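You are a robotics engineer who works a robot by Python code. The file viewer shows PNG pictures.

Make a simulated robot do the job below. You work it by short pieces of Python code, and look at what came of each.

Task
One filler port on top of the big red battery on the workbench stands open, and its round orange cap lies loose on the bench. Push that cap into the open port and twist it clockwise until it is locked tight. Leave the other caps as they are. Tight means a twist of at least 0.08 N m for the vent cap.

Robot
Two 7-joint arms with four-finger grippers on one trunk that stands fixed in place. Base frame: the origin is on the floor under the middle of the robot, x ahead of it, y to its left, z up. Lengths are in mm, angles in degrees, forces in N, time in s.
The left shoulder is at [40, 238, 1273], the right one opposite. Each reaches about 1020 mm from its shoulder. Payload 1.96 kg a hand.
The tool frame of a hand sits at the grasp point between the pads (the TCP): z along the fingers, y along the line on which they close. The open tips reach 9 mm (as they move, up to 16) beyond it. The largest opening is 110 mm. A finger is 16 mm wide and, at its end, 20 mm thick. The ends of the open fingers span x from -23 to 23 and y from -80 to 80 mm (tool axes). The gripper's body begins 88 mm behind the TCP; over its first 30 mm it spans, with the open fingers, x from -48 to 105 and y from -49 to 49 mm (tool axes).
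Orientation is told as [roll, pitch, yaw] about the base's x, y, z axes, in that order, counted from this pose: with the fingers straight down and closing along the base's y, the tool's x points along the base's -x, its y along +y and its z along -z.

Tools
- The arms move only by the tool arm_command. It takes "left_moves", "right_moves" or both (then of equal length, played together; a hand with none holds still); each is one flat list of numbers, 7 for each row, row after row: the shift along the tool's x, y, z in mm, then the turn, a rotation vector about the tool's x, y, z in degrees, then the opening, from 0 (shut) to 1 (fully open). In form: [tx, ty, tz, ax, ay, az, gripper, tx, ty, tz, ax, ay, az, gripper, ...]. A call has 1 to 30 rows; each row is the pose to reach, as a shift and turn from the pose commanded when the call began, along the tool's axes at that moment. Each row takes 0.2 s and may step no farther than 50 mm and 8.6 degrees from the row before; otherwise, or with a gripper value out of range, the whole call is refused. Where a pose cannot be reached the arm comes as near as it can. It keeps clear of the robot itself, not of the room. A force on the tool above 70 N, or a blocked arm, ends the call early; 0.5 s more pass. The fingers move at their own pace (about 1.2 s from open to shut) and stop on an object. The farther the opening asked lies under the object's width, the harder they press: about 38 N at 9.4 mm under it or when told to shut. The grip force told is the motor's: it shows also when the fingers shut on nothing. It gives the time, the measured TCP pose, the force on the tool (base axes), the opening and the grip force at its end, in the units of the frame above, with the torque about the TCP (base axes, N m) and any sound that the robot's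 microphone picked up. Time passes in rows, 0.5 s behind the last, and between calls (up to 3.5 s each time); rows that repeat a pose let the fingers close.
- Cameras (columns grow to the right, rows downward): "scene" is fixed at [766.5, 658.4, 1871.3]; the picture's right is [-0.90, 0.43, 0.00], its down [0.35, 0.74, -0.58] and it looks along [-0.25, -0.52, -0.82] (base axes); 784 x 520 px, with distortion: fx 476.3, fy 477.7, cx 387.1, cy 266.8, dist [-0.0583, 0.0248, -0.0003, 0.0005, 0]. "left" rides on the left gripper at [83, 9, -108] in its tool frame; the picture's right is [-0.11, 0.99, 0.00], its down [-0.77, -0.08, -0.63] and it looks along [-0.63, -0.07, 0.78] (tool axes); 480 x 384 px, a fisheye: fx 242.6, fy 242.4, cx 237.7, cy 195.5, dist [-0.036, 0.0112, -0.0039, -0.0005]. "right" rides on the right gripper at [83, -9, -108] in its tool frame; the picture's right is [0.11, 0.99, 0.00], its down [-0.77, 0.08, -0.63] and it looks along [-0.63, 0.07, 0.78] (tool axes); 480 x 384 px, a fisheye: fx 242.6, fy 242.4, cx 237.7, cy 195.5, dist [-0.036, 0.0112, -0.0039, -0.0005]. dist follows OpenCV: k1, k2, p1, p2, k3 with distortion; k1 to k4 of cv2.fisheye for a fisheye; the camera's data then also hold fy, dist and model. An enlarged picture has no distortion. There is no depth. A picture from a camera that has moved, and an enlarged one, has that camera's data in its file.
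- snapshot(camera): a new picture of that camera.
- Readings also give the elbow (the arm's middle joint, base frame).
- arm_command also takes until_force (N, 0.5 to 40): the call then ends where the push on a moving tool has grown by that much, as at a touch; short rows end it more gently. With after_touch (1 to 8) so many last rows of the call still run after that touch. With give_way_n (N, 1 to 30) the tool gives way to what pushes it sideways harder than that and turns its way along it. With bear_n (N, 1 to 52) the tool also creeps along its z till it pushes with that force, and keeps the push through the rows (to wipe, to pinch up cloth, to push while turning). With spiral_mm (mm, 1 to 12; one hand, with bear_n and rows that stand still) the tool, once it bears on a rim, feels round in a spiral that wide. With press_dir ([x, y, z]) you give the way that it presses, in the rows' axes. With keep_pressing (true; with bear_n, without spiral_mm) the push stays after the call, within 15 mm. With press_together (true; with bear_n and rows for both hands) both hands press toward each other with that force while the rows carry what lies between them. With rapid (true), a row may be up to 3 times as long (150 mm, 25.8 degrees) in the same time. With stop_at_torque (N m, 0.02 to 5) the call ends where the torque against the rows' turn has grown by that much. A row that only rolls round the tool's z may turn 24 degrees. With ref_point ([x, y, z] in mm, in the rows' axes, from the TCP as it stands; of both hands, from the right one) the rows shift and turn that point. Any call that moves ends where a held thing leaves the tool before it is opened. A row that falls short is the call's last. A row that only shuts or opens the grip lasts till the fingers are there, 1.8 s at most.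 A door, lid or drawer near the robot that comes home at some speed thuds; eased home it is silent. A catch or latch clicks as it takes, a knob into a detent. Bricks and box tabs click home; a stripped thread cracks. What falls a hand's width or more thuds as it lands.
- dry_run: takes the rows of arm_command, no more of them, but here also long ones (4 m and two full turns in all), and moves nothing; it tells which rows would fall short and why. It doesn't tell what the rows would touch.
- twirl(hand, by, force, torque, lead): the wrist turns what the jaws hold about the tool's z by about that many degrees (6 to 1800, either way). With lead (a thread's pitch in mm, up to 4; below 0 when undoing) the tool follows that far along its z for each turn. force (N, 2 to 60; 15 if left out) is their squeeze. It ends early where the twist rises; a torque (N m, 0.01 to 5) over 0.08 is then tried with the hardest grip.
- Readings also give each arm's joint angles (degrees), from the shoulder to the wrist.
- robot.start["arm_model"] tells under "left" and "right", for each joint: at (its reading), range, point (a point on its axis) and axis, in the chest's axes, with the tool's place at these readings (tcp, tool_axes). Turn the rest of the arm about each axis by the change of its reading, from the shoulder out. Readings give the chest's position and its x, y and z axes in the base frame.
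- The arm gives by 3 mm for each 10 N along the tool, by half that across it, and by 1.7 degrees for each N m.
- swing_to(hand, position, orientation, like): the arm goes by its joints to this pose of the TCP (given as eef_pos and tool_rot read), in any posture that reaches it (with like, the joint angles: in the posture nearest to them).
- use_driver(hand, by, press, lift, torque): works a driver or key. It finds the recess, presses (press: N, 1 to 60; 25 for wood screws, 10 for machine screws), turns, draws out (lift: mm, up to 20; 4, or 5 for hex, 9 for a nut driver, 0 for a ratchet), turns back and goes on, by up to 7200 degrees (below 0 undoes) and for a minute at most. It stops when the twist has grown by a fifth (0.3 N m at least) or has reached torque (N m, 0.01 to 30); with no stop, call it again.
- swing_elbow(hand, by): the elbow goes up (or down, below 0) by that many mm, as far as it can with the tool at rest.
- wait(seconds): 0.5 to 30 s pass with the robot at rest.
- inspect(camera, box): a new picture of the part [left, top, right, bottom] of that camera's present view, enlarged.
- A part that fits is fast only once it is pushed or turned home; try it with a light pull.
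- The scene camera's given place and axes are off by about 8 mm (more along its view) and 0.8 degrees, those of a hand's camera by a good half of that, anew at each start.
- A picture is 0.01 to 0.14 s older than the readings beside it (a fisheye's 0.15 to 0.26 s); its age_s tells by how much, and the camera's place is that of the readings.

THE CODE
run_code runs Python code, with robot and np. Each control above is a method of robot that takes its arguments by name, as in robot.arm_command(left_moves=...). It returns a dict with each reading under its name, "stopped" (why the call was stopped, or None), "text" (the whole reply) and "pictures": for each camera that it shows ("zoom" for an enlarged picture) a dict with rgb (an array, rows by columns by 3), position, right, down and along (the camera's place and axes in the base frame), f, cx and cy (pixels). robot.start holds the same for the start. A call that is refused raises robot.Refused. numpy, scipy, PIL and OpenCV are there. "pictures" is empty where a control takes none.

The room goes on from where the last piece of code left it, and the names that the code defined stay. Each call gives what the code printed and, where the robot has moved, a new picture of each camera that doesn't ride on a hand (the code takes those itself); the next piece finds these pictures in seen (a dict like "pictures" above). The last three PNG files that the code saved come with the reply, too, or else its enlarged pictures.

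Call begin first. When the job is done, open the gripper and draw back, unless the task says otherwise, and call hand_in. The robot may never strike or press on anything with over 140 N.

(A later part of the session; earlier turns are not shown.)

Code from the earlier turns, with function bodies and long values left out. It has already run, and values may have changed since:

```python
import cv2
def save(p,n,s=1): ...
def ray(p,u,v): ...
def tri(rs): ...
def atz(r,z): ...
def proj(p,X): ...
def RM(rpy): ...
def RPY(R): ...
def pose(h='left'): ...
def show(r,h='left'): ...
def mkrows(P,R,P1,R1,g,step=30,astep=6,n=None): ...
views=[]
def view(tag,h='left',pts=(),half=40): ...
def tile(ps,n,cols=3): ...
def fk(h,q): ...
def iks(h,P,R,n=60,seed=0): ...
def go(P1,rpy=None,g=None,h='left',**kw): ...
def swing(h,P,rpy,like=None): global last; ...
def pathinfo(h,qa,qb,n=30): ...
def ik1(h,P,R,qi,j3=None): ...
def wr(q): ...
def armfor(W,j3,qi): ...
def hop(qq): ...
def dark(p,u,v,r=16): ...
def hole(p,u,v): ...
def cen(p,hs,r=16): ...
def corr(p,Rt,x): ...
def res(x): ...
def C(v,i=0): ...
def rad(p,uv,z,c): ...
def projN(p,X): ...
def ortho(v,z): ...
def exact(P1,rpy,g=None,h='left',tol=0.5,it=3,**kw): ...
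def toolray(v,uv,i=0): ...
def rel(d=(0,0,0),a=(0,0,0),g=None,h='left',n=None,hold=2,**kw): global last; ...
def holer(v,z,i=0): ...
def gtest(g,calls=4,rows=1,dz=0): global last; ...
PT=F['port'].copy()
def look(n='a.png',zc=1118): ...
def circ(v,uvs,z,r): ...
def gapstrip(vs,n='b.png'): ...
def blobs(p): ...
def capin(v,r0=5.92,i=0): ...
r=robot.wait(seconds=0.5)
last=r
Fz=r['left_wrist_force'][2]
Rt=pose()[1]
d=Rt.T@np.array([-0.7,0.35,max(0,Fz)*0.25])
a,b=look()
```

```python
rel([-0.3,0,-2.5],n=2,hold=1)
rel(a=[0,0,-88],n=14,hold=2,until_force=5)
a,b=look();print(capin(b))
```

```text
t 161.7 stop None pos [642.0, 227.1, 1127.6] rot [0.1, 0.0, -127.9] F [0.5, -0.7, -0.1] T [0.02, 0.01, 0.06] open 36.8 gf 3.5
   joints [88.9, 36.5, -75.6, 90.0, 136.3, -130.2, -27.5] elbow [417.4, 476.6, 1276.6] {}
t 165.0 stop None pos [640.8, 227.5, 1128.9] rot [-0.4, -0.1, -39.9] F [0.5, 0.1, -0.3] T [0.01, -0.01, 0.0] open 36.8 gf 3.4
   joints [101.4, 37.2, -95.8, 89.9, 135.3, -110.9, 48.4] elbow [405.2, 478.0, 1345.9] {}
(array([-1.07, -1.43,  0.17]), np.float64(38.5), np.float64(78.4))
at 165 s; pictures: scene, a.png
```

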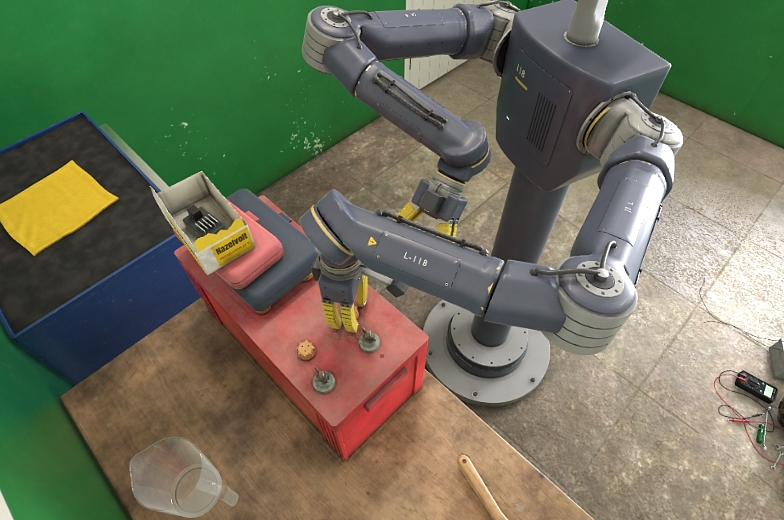

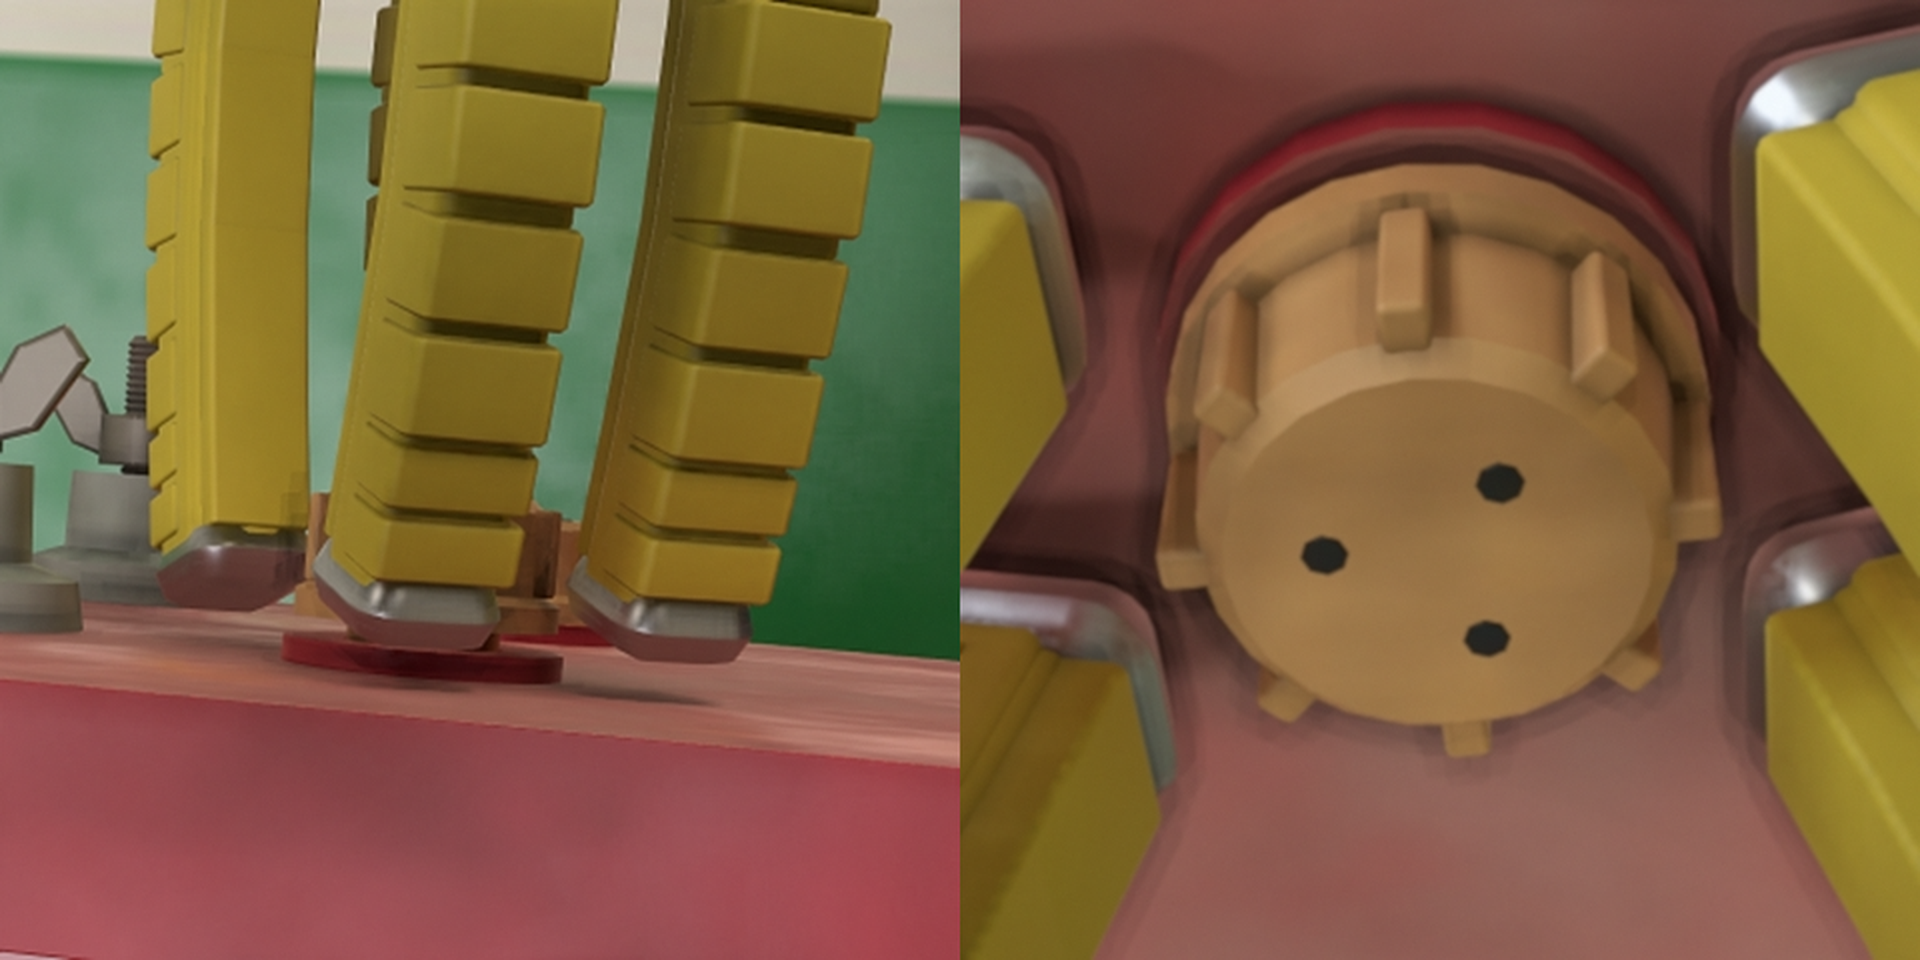

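```python
rel([-0.2,-0.4,0.8],n=1,hold=1)
rel(g=0.05,hold=4)
r=rel(a=[0,0,87],n=22,hold=2,bear_n=6,stop_at_torque=0.15)
print(r.get('left_mean force'))
a,b=look();print(capin(b))
```

```text
t 165.5 stop None pos [640.7, 227.1, 1126.9] rot [-0.3, -0.1, -40.0] F [-0.6, -0.2, -0.5] T [0.01, 0.01, -0.03] open 36.8 gf 3.8
   joints [101.3, 37.3, -95.7, 90.1, 135.2, -110.8, 48.4] elbow [404.5, 482.2, 1340.3] {}
t 167.3 stop None pos [640.3, 228.3, 1126.6] rot [-0.3, -0.2, -39.8] F [1.8, 2.2, 1.2] T [0.02, -0.01, 0.03] open 13.8 gf 27.7
   joints [101.3, 37.3, -95.7, 90.0, 135.2, -110.8, 48.4] elbow [404.5, 482.2, 1340.3] {}
t 172.3 stop None pos [640.7, 226.9, 1126.0] rot [0.1, 0.0, -126.9] F [1.3, 2.0, 6.4] T [0.0, -0.01, -0.03] open 14.1 gf 28.9
   joints [90.2, 36.8, -78.0, 90.2, 135.7, -127.7, -28.0] elbow [410.9, 479.4, 1282.3] {}
[1.41, 2.37, 5.08]
(array([-0.69, -0.38, -1.42]), np.float64(38.5), np.float64(45.4))
at 172 s; pictures: scene, a.png
```

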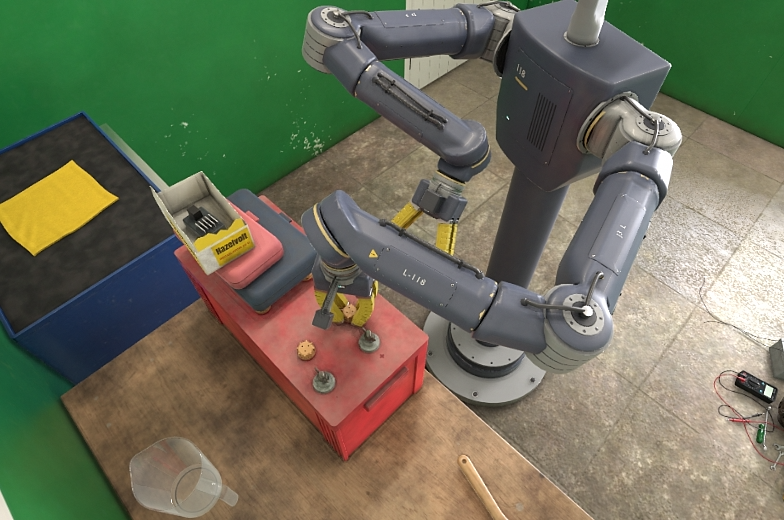

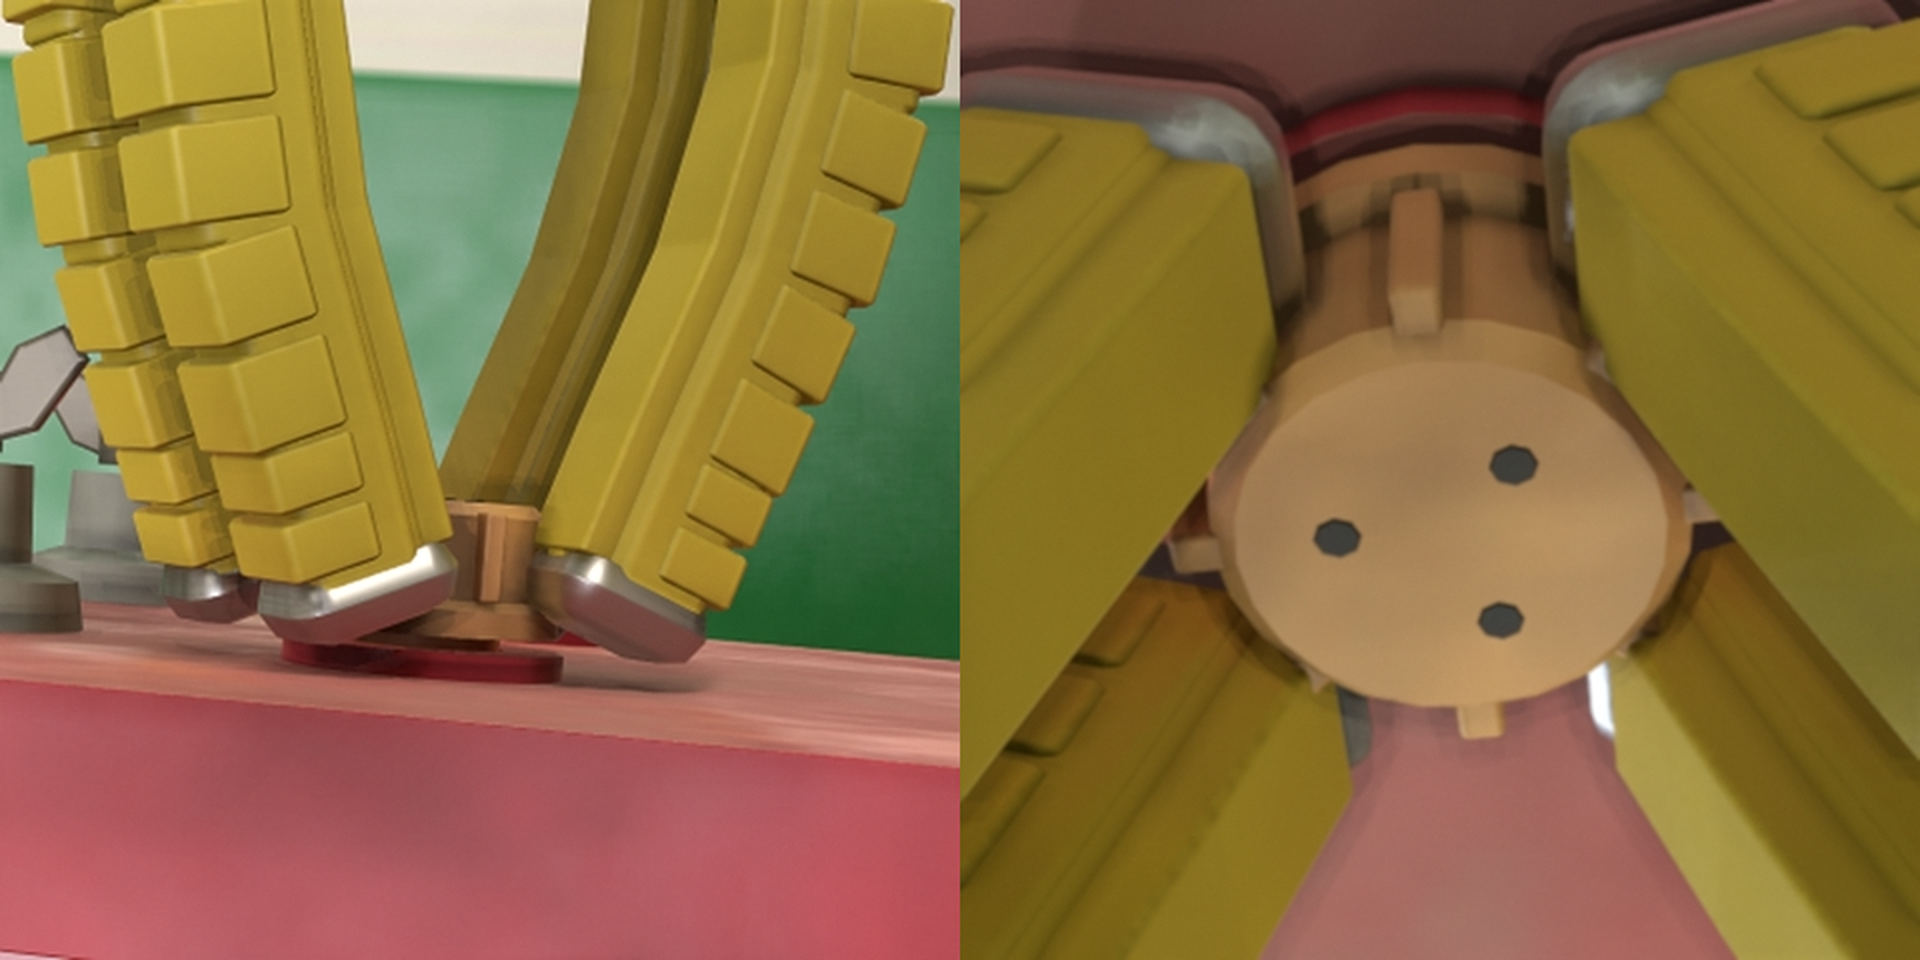

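```python
def regrip(back):
    global last
    r=robot.wait(seconds=0.5);last=r
    Fz=r['left_wrist_force'][2]
    rel([0,0,-max(0,Fz)*0.3],n=2,hold=1)
    rel([0,0,-1.5],g=0.33,n=1,hold=4)
    r=rel(a=[0,0,-back],n=max(2,int(back/6)+1),hold=2,until_force=5)
    if r['stopped']: raise RuntimeError('touch')
    for k in range(4):
        b=view('top',pts=[np.array([PT[0],PT[1],1120.])],half=45);c=capin(b);print('open',c)
        if c is None: raise RuntimeError('no cap')
        c=c[0];e=c-np.array([-0.8,-0.7,-0.7])
        if abs(e[0])<1.3 and abs(e[1])<1.3 and abs(e[2])<1.3: break
        rel(e*0.5,n=1,hold=2)
    return b
regrip(87)
rel(g=0.05,hold=4)
r=rel(a=[0,0,87],n=25,hold=2,bear_n=6,stop_at_torque=0.15)
print(r.get('left_mean force'))
a,b=look();print(capin(b))
```

```text
t 173.5 stop None pos [640.7, 226.9, 1126.0] rot [0.1, 0.0, -126.9] F [1.9, 3.0, 5.4] T [0.02, 0.01, 0.0] open 14.1 gf 29.2
   joints [90.2, 36.8, -78.0, 90.2, 135.7, -127.7, -28.0] elbow [410.9, 479.4, 1282.3] {}
t 174.6 stop None pos [641.4, 226.2, 1125.8] rot [0.1, 0.0, -126.9] F [0.7, -0.5, 0.9] T [0.01, -0.01, -0.02] open 37.1 gf 3.6
   joints [90.3, 36.8, -78.1, 90.3, 135.7, -127.6, -27.9] elbow [414.5, 473.1, 1281.9] {}
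t 178.2 stop None pos [641.2, 226.3, 1126.0] rot [-0.1, 0.0, -39.9] F [-0.1, 0.8, -0.2] T [-0.01, -0.02, 0.03] open 37.1 gf 3.6
   joints [102.5, 37.1, -97.8, 90.2, 135.1, -109.1, 47.5] elbow [405.7, 480.3, 1350.8] {}
open (array([-0.14, -1.23, -2.74]), np.float64(5.4), np.float64(45.3))
t 178.9 stop None pos [640.5, 226.9, 1126.8] rot [0.0, -0.1, -40.2] F [0.2, -0.3, 0.1] T [0.05, 0.01, 0.02] open 37.1 gf 3.5
   joints [102.6, 37.1, -97.7, 90.2, 135.2, -109.2, 47.4] elbow [404.6, 478.4, 1351.4] {}
open (array([-0.61, -0.45, -0.44]), np.float64(5.2), np.float64(45.4))
t 180.7 stop None pos [639.5, 227.8, 1127.5] rot [0.0, 0.0, -40.0] F [1.5, 1.7, 0.4] T [0.0, 0.01, 0.0] open 13.9 gf 26.3
   joints [102.6, 37.1, -97.8, 90.1, 135.2, -109.3, 47.5] elbow [404.6, 478.4, 1351.4] {}
t 186.3 stop None pos [641.4, 226.6, 1125.6] rot [0.2, 0.0, -127.1] F [1.6, 2.2, 4.4] T [0.02, 0.03, 0.02] open 14.8 gf 28.5
   joints [91.3, 37.0, -79.7, 90.2, 135.4, -126.0, -29.2] elbow [414.1, 476.1, 1286.0] {}
[0.87, 2.26, 5.88]
(array([-1.08, -0.39, -0.81]), np.float64(5.6), np.float64(12.7))
at 186 s; pictures: scene, a.png
```

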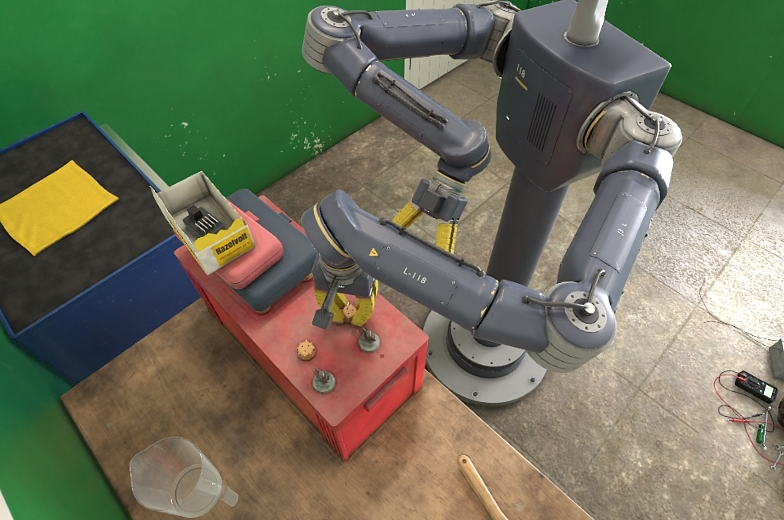

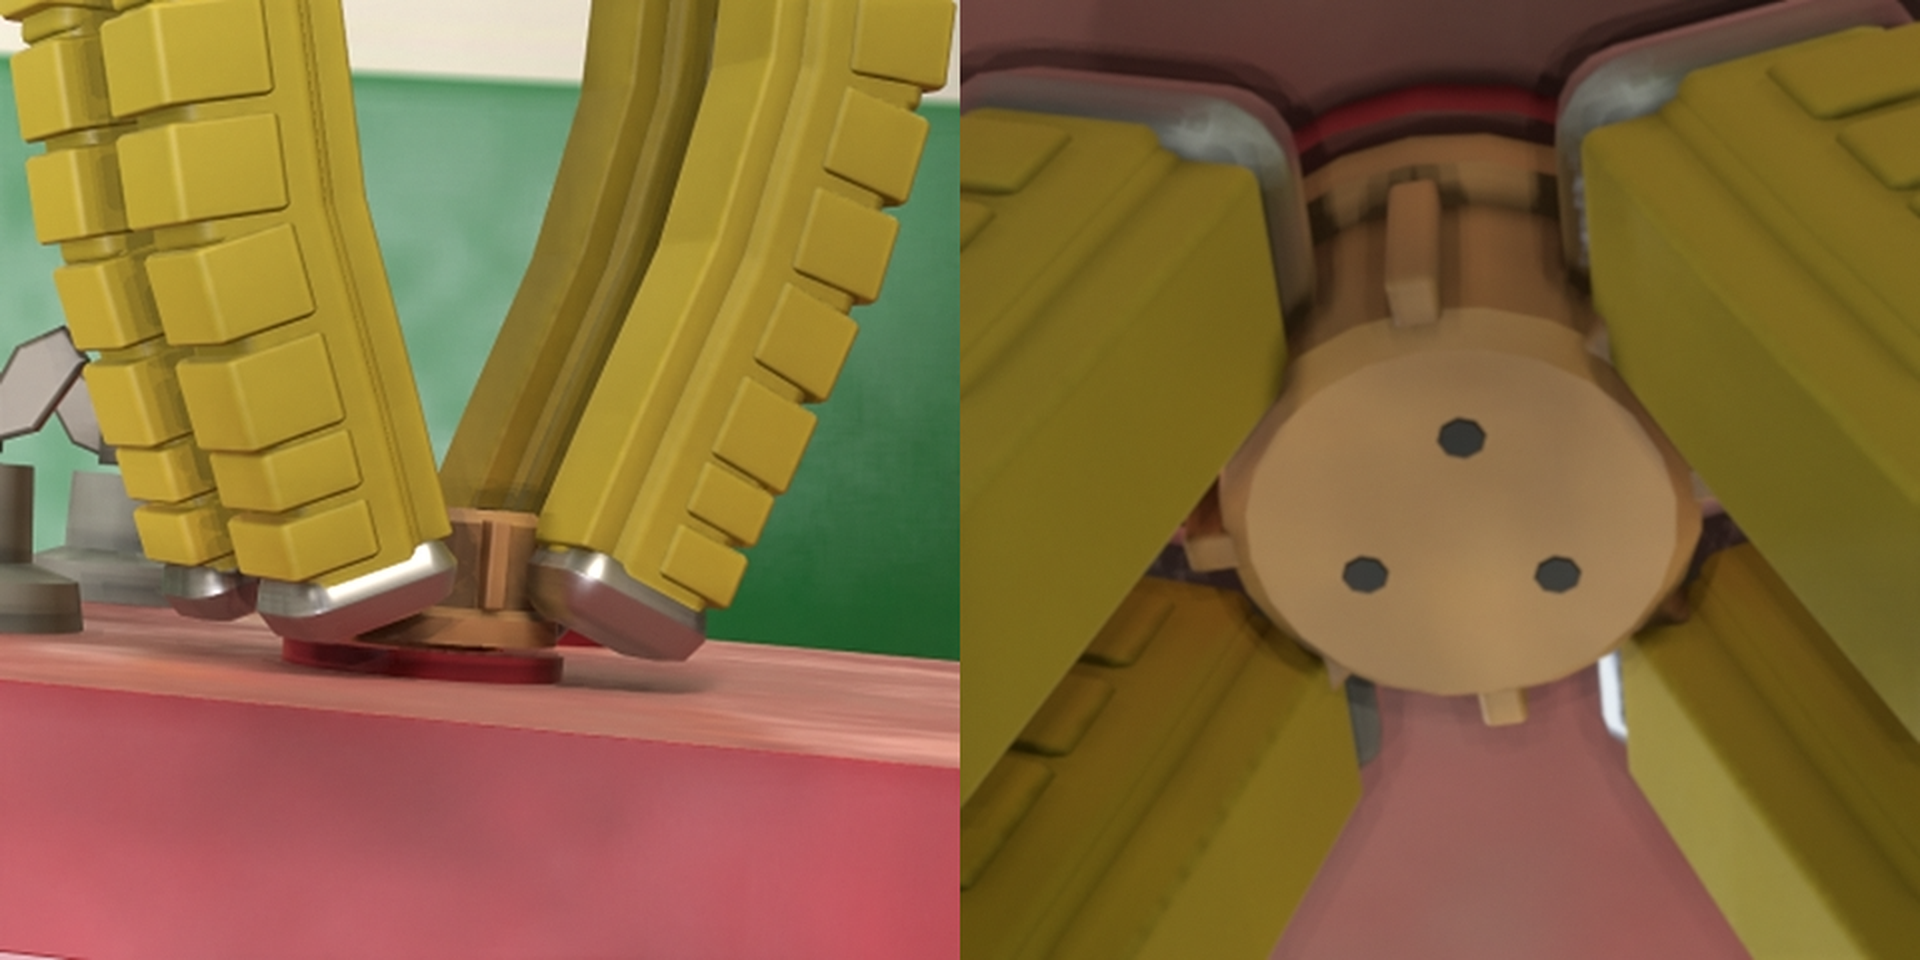

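```python
regrip(87)
rel(g=0.05,hold=4)
def meanT(n=8):
    global last
    T=[];Fs=[]
    for k in range(n):
        r=robot.wait(seconds=0.5);last=r;T.append(r['left_ft_torque']);Fs.append(r['left_wrist_force'])
    print('mean T',np.round(np.mean(T,0),3).tolist(),'+-',round(np.std(np.array(T)[:,2])/np.sqrt(n),3),'F',np.mean(Fs,0));return np.mean(T,0)[2]
T0=meanT()
r=rel(a=[0,0,50],n=25,hold=2,bear_n=5,stop_at_torque=0.13)
meanT()
a,b=look();print(capin(b))
```

```text
t 187.5 stop None pos [641.4, 226.6, 1125.6] rot [0.1, 0.1, -127.1] F [2.9, 4.4, 2.0] T [0.02, 0.0, -0.01] open 14.8 gf 28.1
   joints [91.3, 37.0, -79.7, 90.2, 135.4, -126.0, -29.2] elbow [412.8, 478.9, 1288.1] {}
t 188.6 stop None pos [640.0, 226.7, 1125.7] rot [0.1, -0.1, -127.1] F [-0.3, 0.2, -0.2] T [0.04, -0.01, -0.02] open 37.5 gf 3.5
   joints [91.3, 36.9, -79.7, 90.2, 135.6, -125.9, -29.3] elbow [412.8, 478.9, 1288.1] {}
t 192.2 stop None pos [639.0, 226.0, 1127.1] rot [-0.2, -0.3, -40.0] F [0.3, -0.2, 0.2] T [0.0, -0.04, 0.02] open 37.5 gf 3.8
   joints [104.1, 37.0, -100.2, 90.4, 135.3, -106.8, 46.2] elbow [403.0, 480.2, 1358.0] {}
open (array([-1.04,  1.4 , -0.19]), np.float64(-27.2), np.float64(12.8))
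t 192.9 stop None pos [639.6, 227.2, 1126.4] rot [-0.2, -0.3, -40.0] F [0.4, -0.1, 0.1] T [-0.02, 0.0, 0.03] open 37.5 gf 3.7
   joints [104.1, 37.1, -100.1, 90.3, 135.3, -106.9, 45.9] elbow [403.0, 480.2, 1358.0] {}
open (array([-2.48,  0.32, -0.76]), np.float64(-27.2), np.float64(12.8))
t 193.6 stop None pos [642.3, 225.8, 1126.5] rot [-0.2, -0.3, -40.0] F [-0.9, 0.0, -0.6] T [0.01, 0.03, -0.01] open 37.5 gf 3.0
   joints [103.9, 36.9, -100.1, 90.0, 135.2, -106.8, 45.8] elbow [401.3, 477.7, 1357.1] {}
open (array([ 0.15, -0.43, -0.5 ]), np.float64(-27.2), np.float64(12.8))
t 195.4 stop None pos [640.4, 226.5, 1126.7] rot [-0.1, -0.2, -40.0] F [-3.7, 3.8, 0.7] T [0.01, 0.02, 0.03] open 14.8 gf 32.1
   joints [104.0, 37.0, -100.1, 90.1, 135.2, -106.9, 45.8] elbow [404.4, 479.5, 1358.1] {}
mean T [0.025, 0.012, 0.01] +- 0.006 F [-2.98  3.4   1.2 ]
t 205.1 stop None pos [640.3, 226.4, 1126.2] rot [0.0, -0.1, -90.3] F [-3.4, 4.4, 5.1] T [0.01, 0.03, 0.04] open 14.8 gf 32.1
   joints [97.4, 37.4, -89.6, 90.1, 134.8, -116.4, 1.7] elbow [409.2, 480.9, 1318.2] {}
mean T [0.015, 0.036, 0.014] +- 0.01 F [-3.09  4.61  3.57]
(array([-0.96,  0.16, -1.31]), np.float64(-25.5), np.float64(64.8))
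at 209 s; pictures: scene, a.png
```

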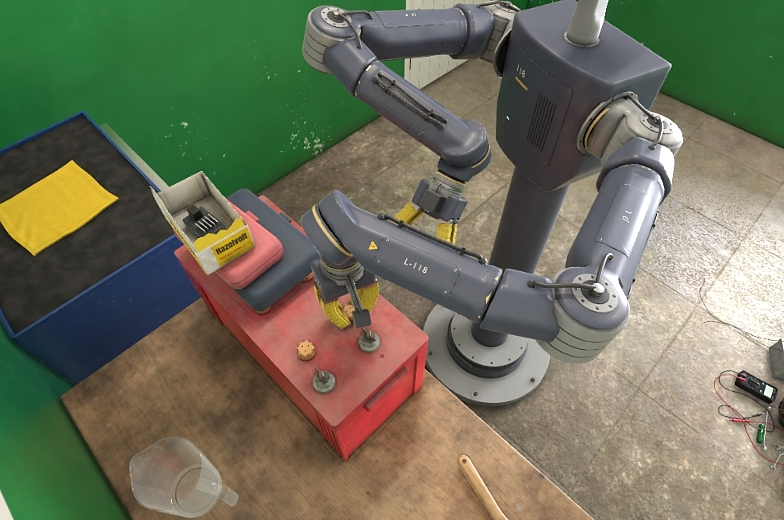

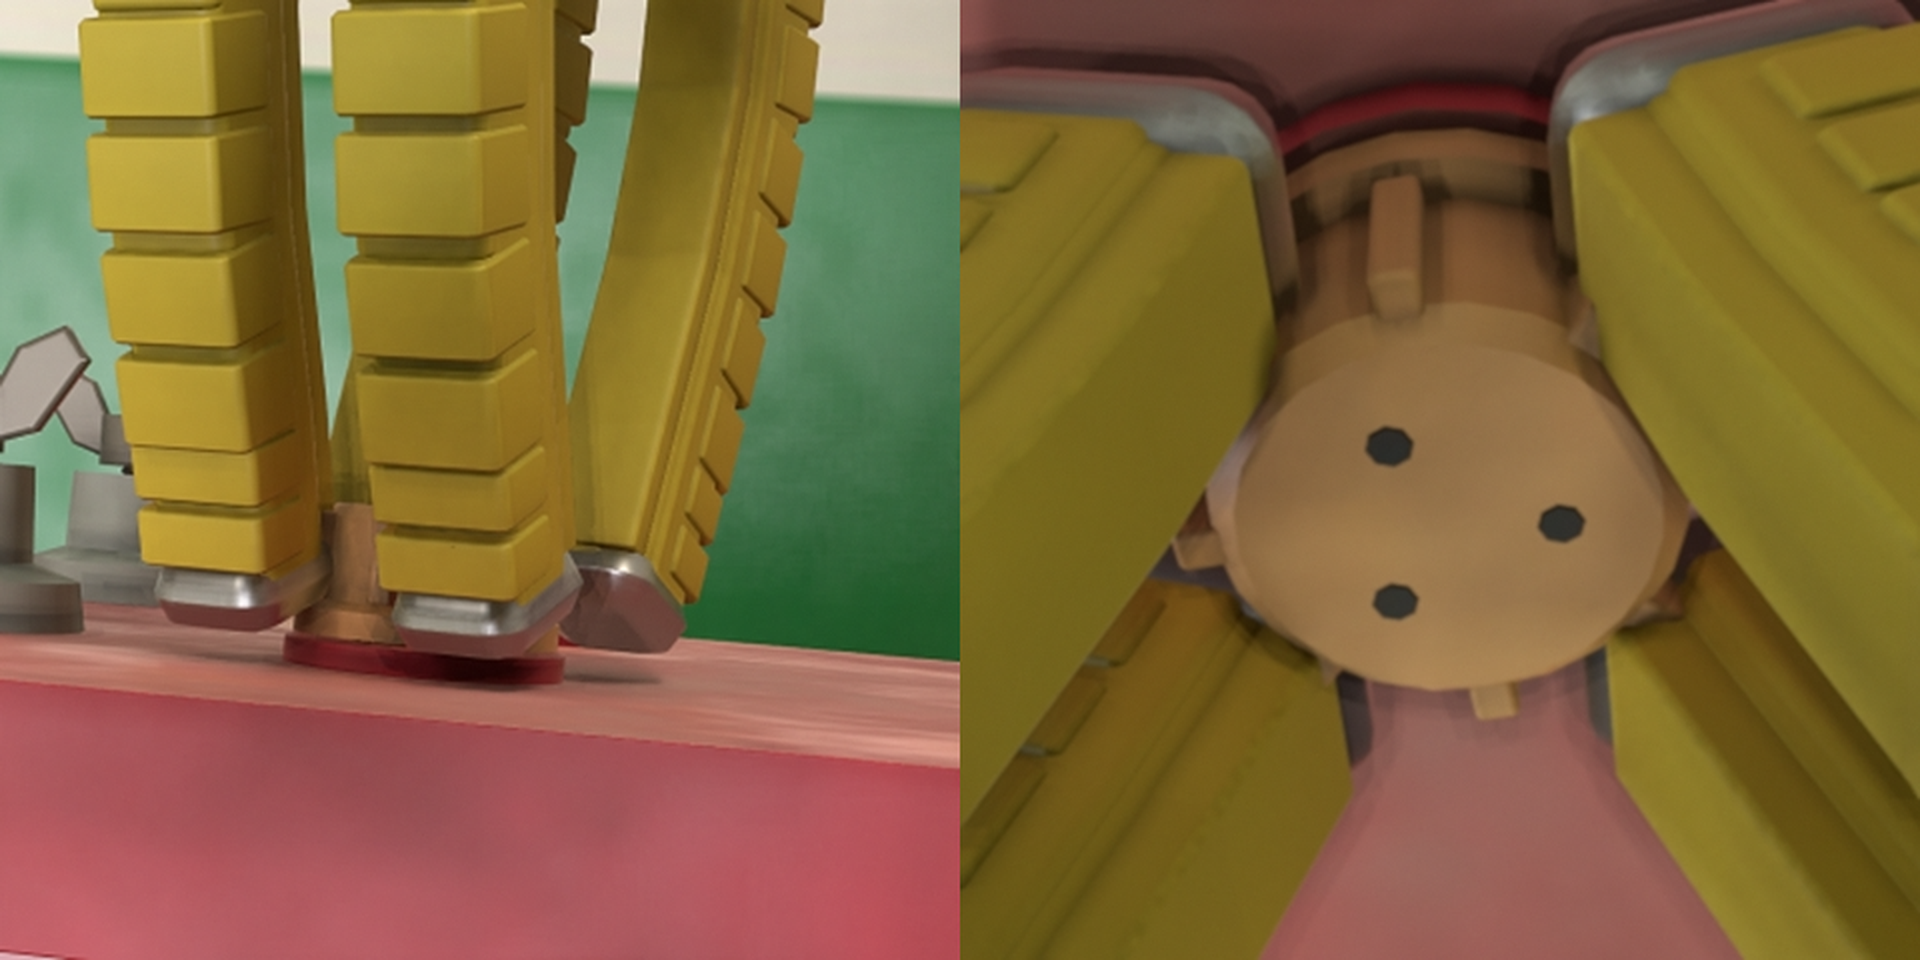

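```python
r=rel(a=[0,0,37],n=25,hold=2,bear_n=5,stop_at_torque=0.13)
meanT()
a,b=look();print(capin(b))
```

```text
t 216.4 stop None pos [640.1, 228.0, 1125.5] rot [0.1, 0.0, -126.6] F [-3.1, 4.3, 6.4] T [0.01, 0.07, 0.07] open 14.9 gf 32.2
   joints [92.7, 37.1, -82.0, 90.1, 135.2, -123.5, -30.3] elbow [412.8, 477.9, 1295.5] {}
mean T [0.032, 0.031, 0.115] +- 0.006 F [-3.    4.36  5.49]
(array([-0.61,  0.74, -0.61]), np.float64(-25.4), np.float64(101.2))
at 220 s; pictures: scene, a.png
```

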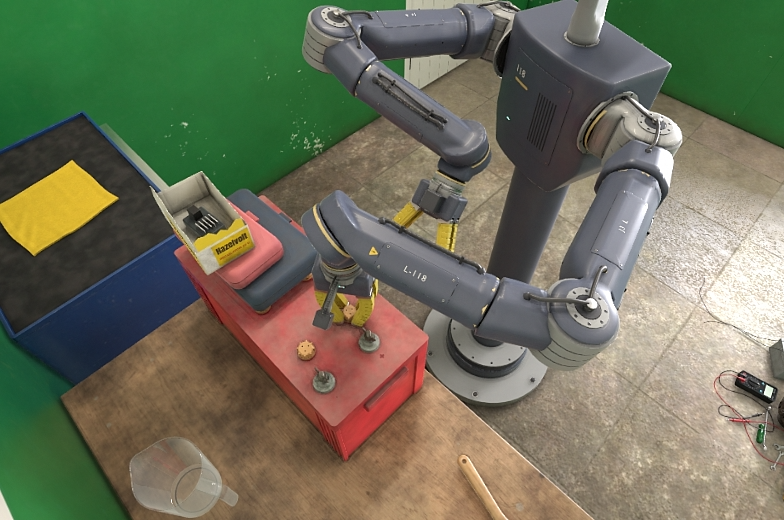

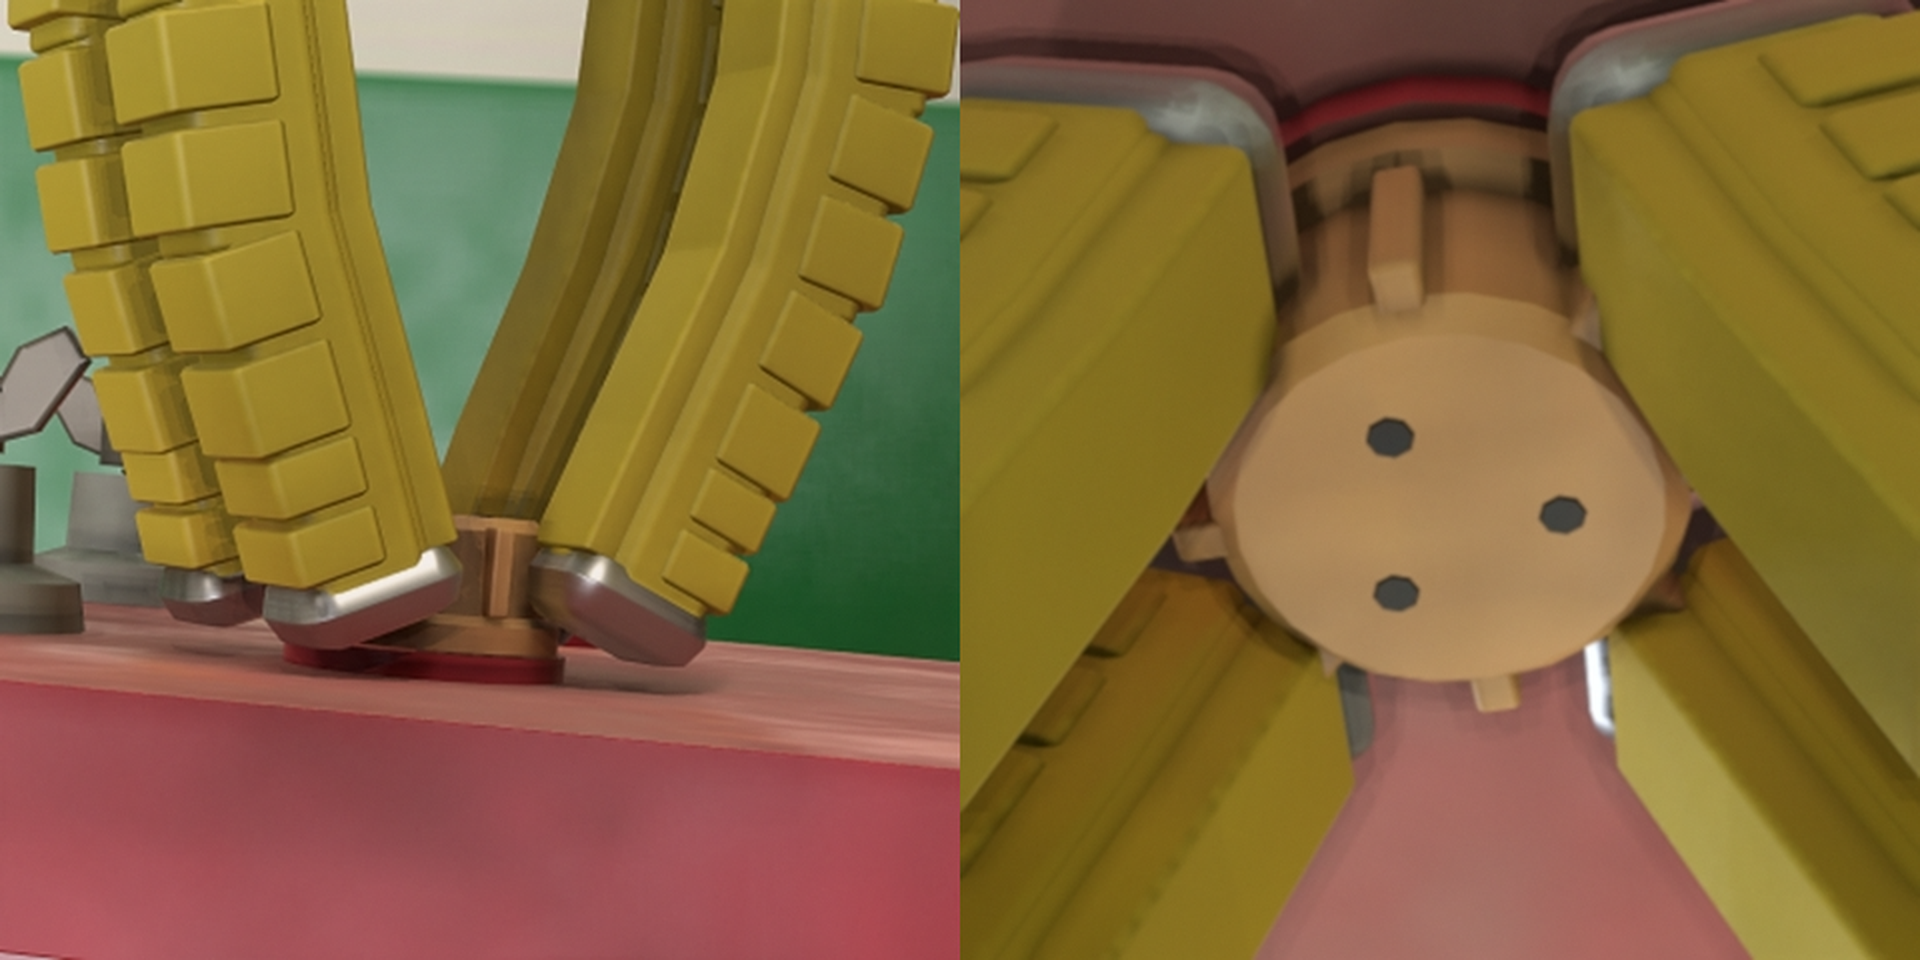

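```python
for k in range(3):
    r=rel(a=[0,0,2],n=4,hold=1,stop_at_torque=0.1)
    T=meanT()
    if T>0.15 or r['stopped']: break
a,b=look();print(capin(b))
```

```text
t 221.7 stop None pos [640.1, 228.0, 1125.5] rot [0.1, 0.1, -128.6] F [-5.0, 2.1, 5.0] T [0.05, 0.1, 0.12] open 14.9 gf 32.4
   joints [92.4, 37.1, -81.6, 90.1, 135.1, -123.9, -32.1] elbow [413.5, 477.6, 1296.1] {}
mean T [0.022, 0.031, 0.122] +- 0.003 F [-4.08  2.31  5.39]
t 226.8 stop None pos [640.1, 228.0, 1125.5] rot [0.0, 0.0, -130.7] F [-4.0, 2.0, 2.8] T [0.02, 0.02, 0.14] open 14.9 gf 31.9
   joints [92.2, 37.1, -81.2, 90.2, 135.2, -124.3, -33.8] elbow [411.1, 481.6, 1292.5] {}
mean T [0.024, 0.056, 0.138] +- 0.007 F [-4.54  2.23  3.  ]
t 231.9 stop None pos [640.2, 228.0, 1125.5] rot [0.1, 0.0, -132.6] F [-8.6, 3.5, 3.5] T [0.02, 0.05, 0.13] open 14.4 gf 31.3
   joints [91.9, 37.0, -80.8, 90.1, 135.3, -124.7, -35.6] elbow [415.7, 478.4, 1292.6] {}
mean T [0.036, 0.065, 0.144] +- 0.006 F [-8.04  3.44  4.12]
(array([-1.25, -0.26, -0.96]), np.float64(-25.3), np.float64(107.4))
at 236 s; pictures: scene, a.png
```

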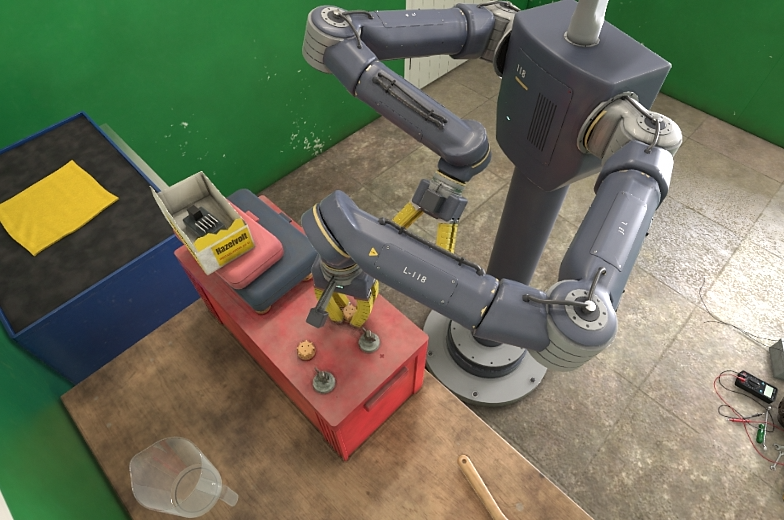

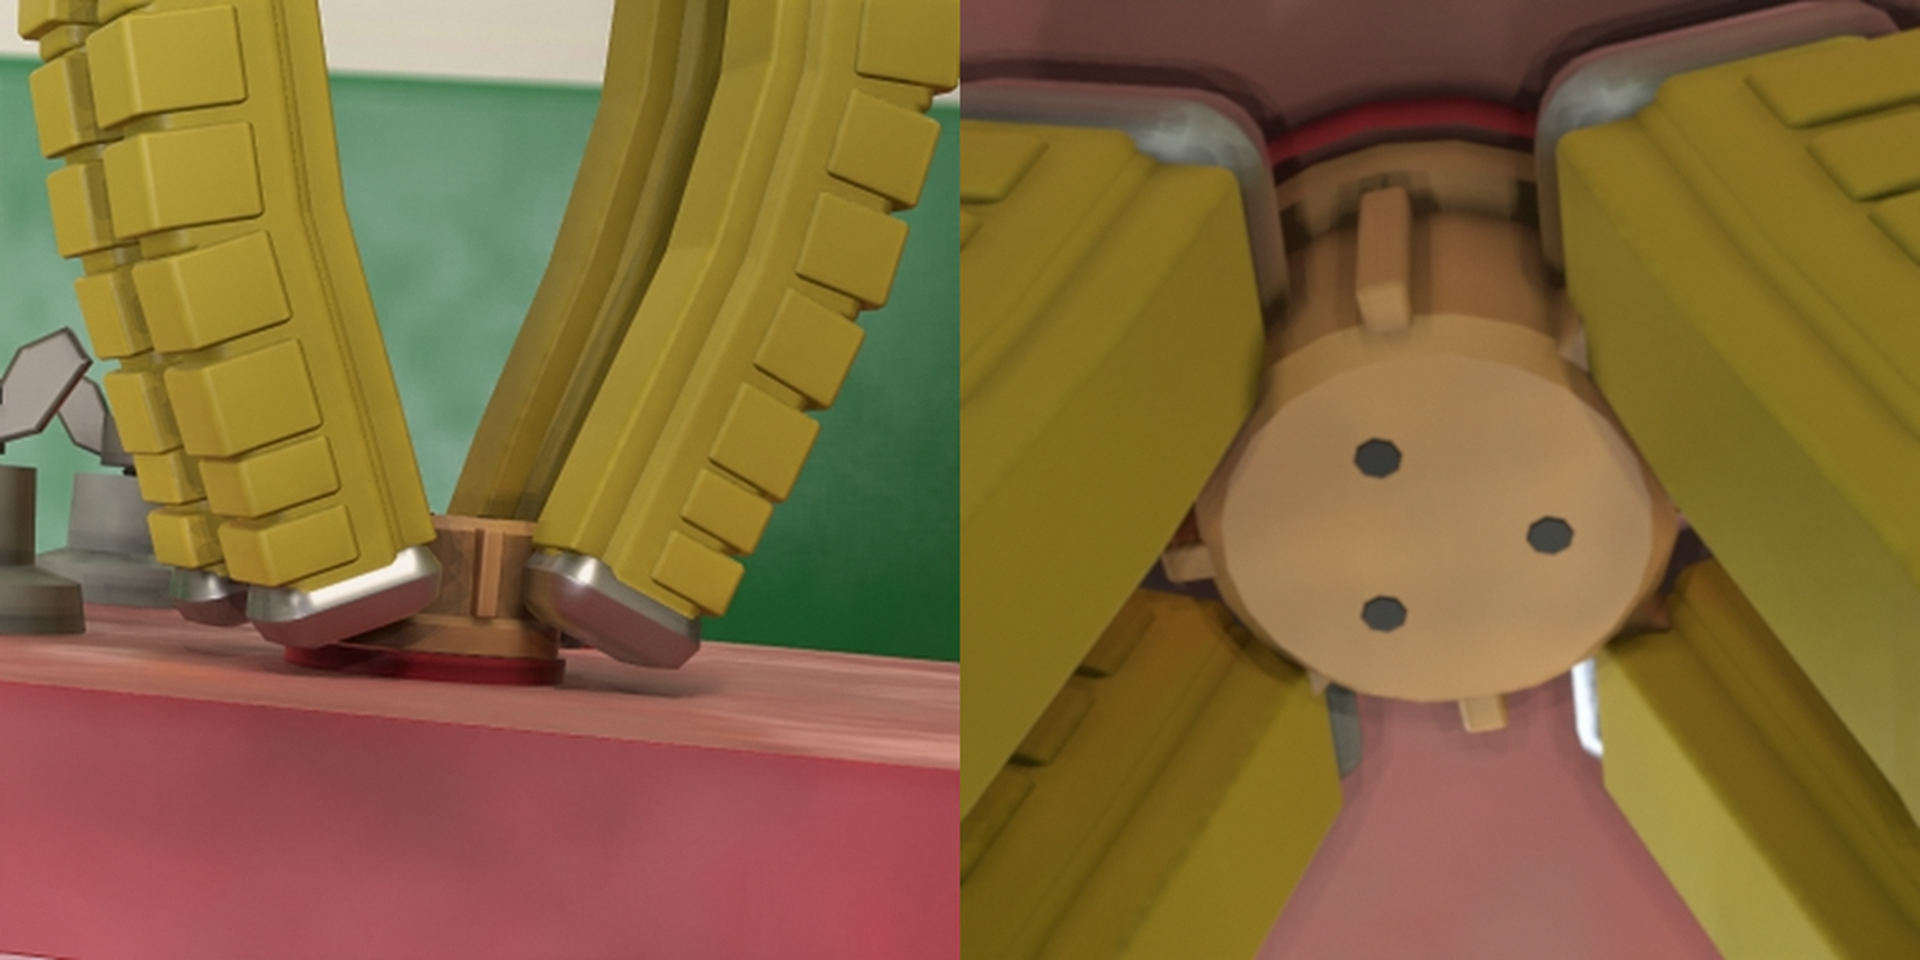

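```python
Rt=pose()[1];rel(Rt.T@np.array([-0.8,0.3,0]),n=1,hold=1)
b=regrip(50)
Tz0=meanT(6)
rel(g=0.05,hold=4)
meanT(6)
for k in range(3):
    r=rel(a=[0,0,1.0],n=3,hold=1,stop_at_torque=0.15)
    T=meanT(6)
    b=view('top',pts=[np.array([PT[0],PT[1],1120.])],half=45);print(capin(b))
    if T>0.125: break
a,b=look()
```

```text
t 236.4 stop None pos [640.2, 228.0, 1125.5] rot [0.2, 0.1, -132.7] F [-3.4, 4.0, 6.4] T [0.03, 0.07, 0.1] open 14.4 gf 31.9
   joints [91.9, 37.0, -80.8, 90.2, 135.2, -124.7, -35.6] elbow [415.7, 478.4, 1292.6] {}
t 237.6 stop None pos [640.2, 228.0, 1125.5] rot [0.1, 0.0, -132.7] F [-4.7, 2.7, 3.5] T [0.02, 0.04, 0.14] open 14.4 gf 31.4
   joints [91.9, 37.0, -80.8, 90.1, 135.3, -124.7, -35.7] elbow [415.7, 478.4, 1292.6] {}
t 238.7 stop None pos [640.5, 227.4, 1124.8] rot [0.2, 0.1, -133.2] F [-0.9, 1.0, 0.6] T [-0.03, 0.01, -0.02] open 37.4 gf 3.7
   joints [91.9, 37.0, -80.8, 90.3, 135.3, -124.8, -35.9] elbow [415.7, 478.4, 1292.6] {}
t 241.1 stop None pos [641.6, 226.6, 1126.6] rot [0.0, 0.0, -83.2] F [-0.5, 0.4, -0.1] T [0.02, -0.05, 0.0] open 37.4 gf 3.2
   joints [99.3, 37.3, -92.6, 89.9, 134.8, -113.7, 7.1] elbow [406.3, 478.1, 1332.3] {}
open (array([ 1.06, -0.68, -0.83]), np.float64(24.4), np.float64(107.6))
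t 241.8 stop None pos [639.9, 228.5, 1126.5] rot [0.0, 0.0, -83.2] F [0.1, 0.9, -0.6] T [0.01, -0.01, 0.01] open 37.4 gf 3.8
   joints [99.3, 37.4, -92.6, 90.2, 134.8, -113.7, 7.1] elbow [408.3, 481.1, 1332.8] {}
open (array([-1.09,  0.14, -0.6 ]), np.float64(24.2), np.float64(107.4))
mean T [0.005, 0.0, 0.007] +- 0.008 F [-0.27  0.18 -0.23]
t 246.6 stop None pos [641.1, 227.5, 1127.5] rot [0.2, 0.0, -83.3] F [0.5, -0.2, 1.7] T [-0.03, 0.02, 0.01] open 14.5 gf 33.7
   joints [99.4, 37.4, -92.6, 90.1, 135.0, -113.8, 7.0] elbow [408.3, 481.1, 1332.8] {}
mean T [0.005, 0.008, -0.01] +- 0.006 F [0.67 0.17 1.92]
t 250.9 stop None pos [641.1, 227.5, 1127.5] rot [0.2, -0.3, -83.7] F [-0.3, 0.9, 2.6] T [0.0, 0.0, 0.16] open 14.5 gf 33.6
   joints [99.3, 37.4, -92.4, 90.1, 134.9, -113.8, 6.6] elbow [408.3, 481.1, 1332.8] {}
mean T [-0.015, -0.007, 0.122] +- 0.008 F [-0.15  0.07  2.93]
(array([-1.09, -1.3 ,  0.95]), np.float64(24.2), np.float64(107.9))
t 254.8 stop None pos [641.1, 227.5, 1127.5] rot [0.1, -0.3, -84.6] F [0.2, -0.6, 2.8] T [0.01, 0.01, 0.16] open 14.5 gf 33.0
   joints [99.1, 37.5, -92.2, 90.1, 134.9, -114.0, 5.7] elbow [408.0, 480.2, 1332.4] {}
mean T [-0.003, 0.002, 0.143] +- 0.011 F [ 0.15 -0.08  2.62]
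(array([-1.08, -0.59,  1.24]), np.float64(24.1), np.float64(108.7))
at 258 s; pictures: scene, a.png
```

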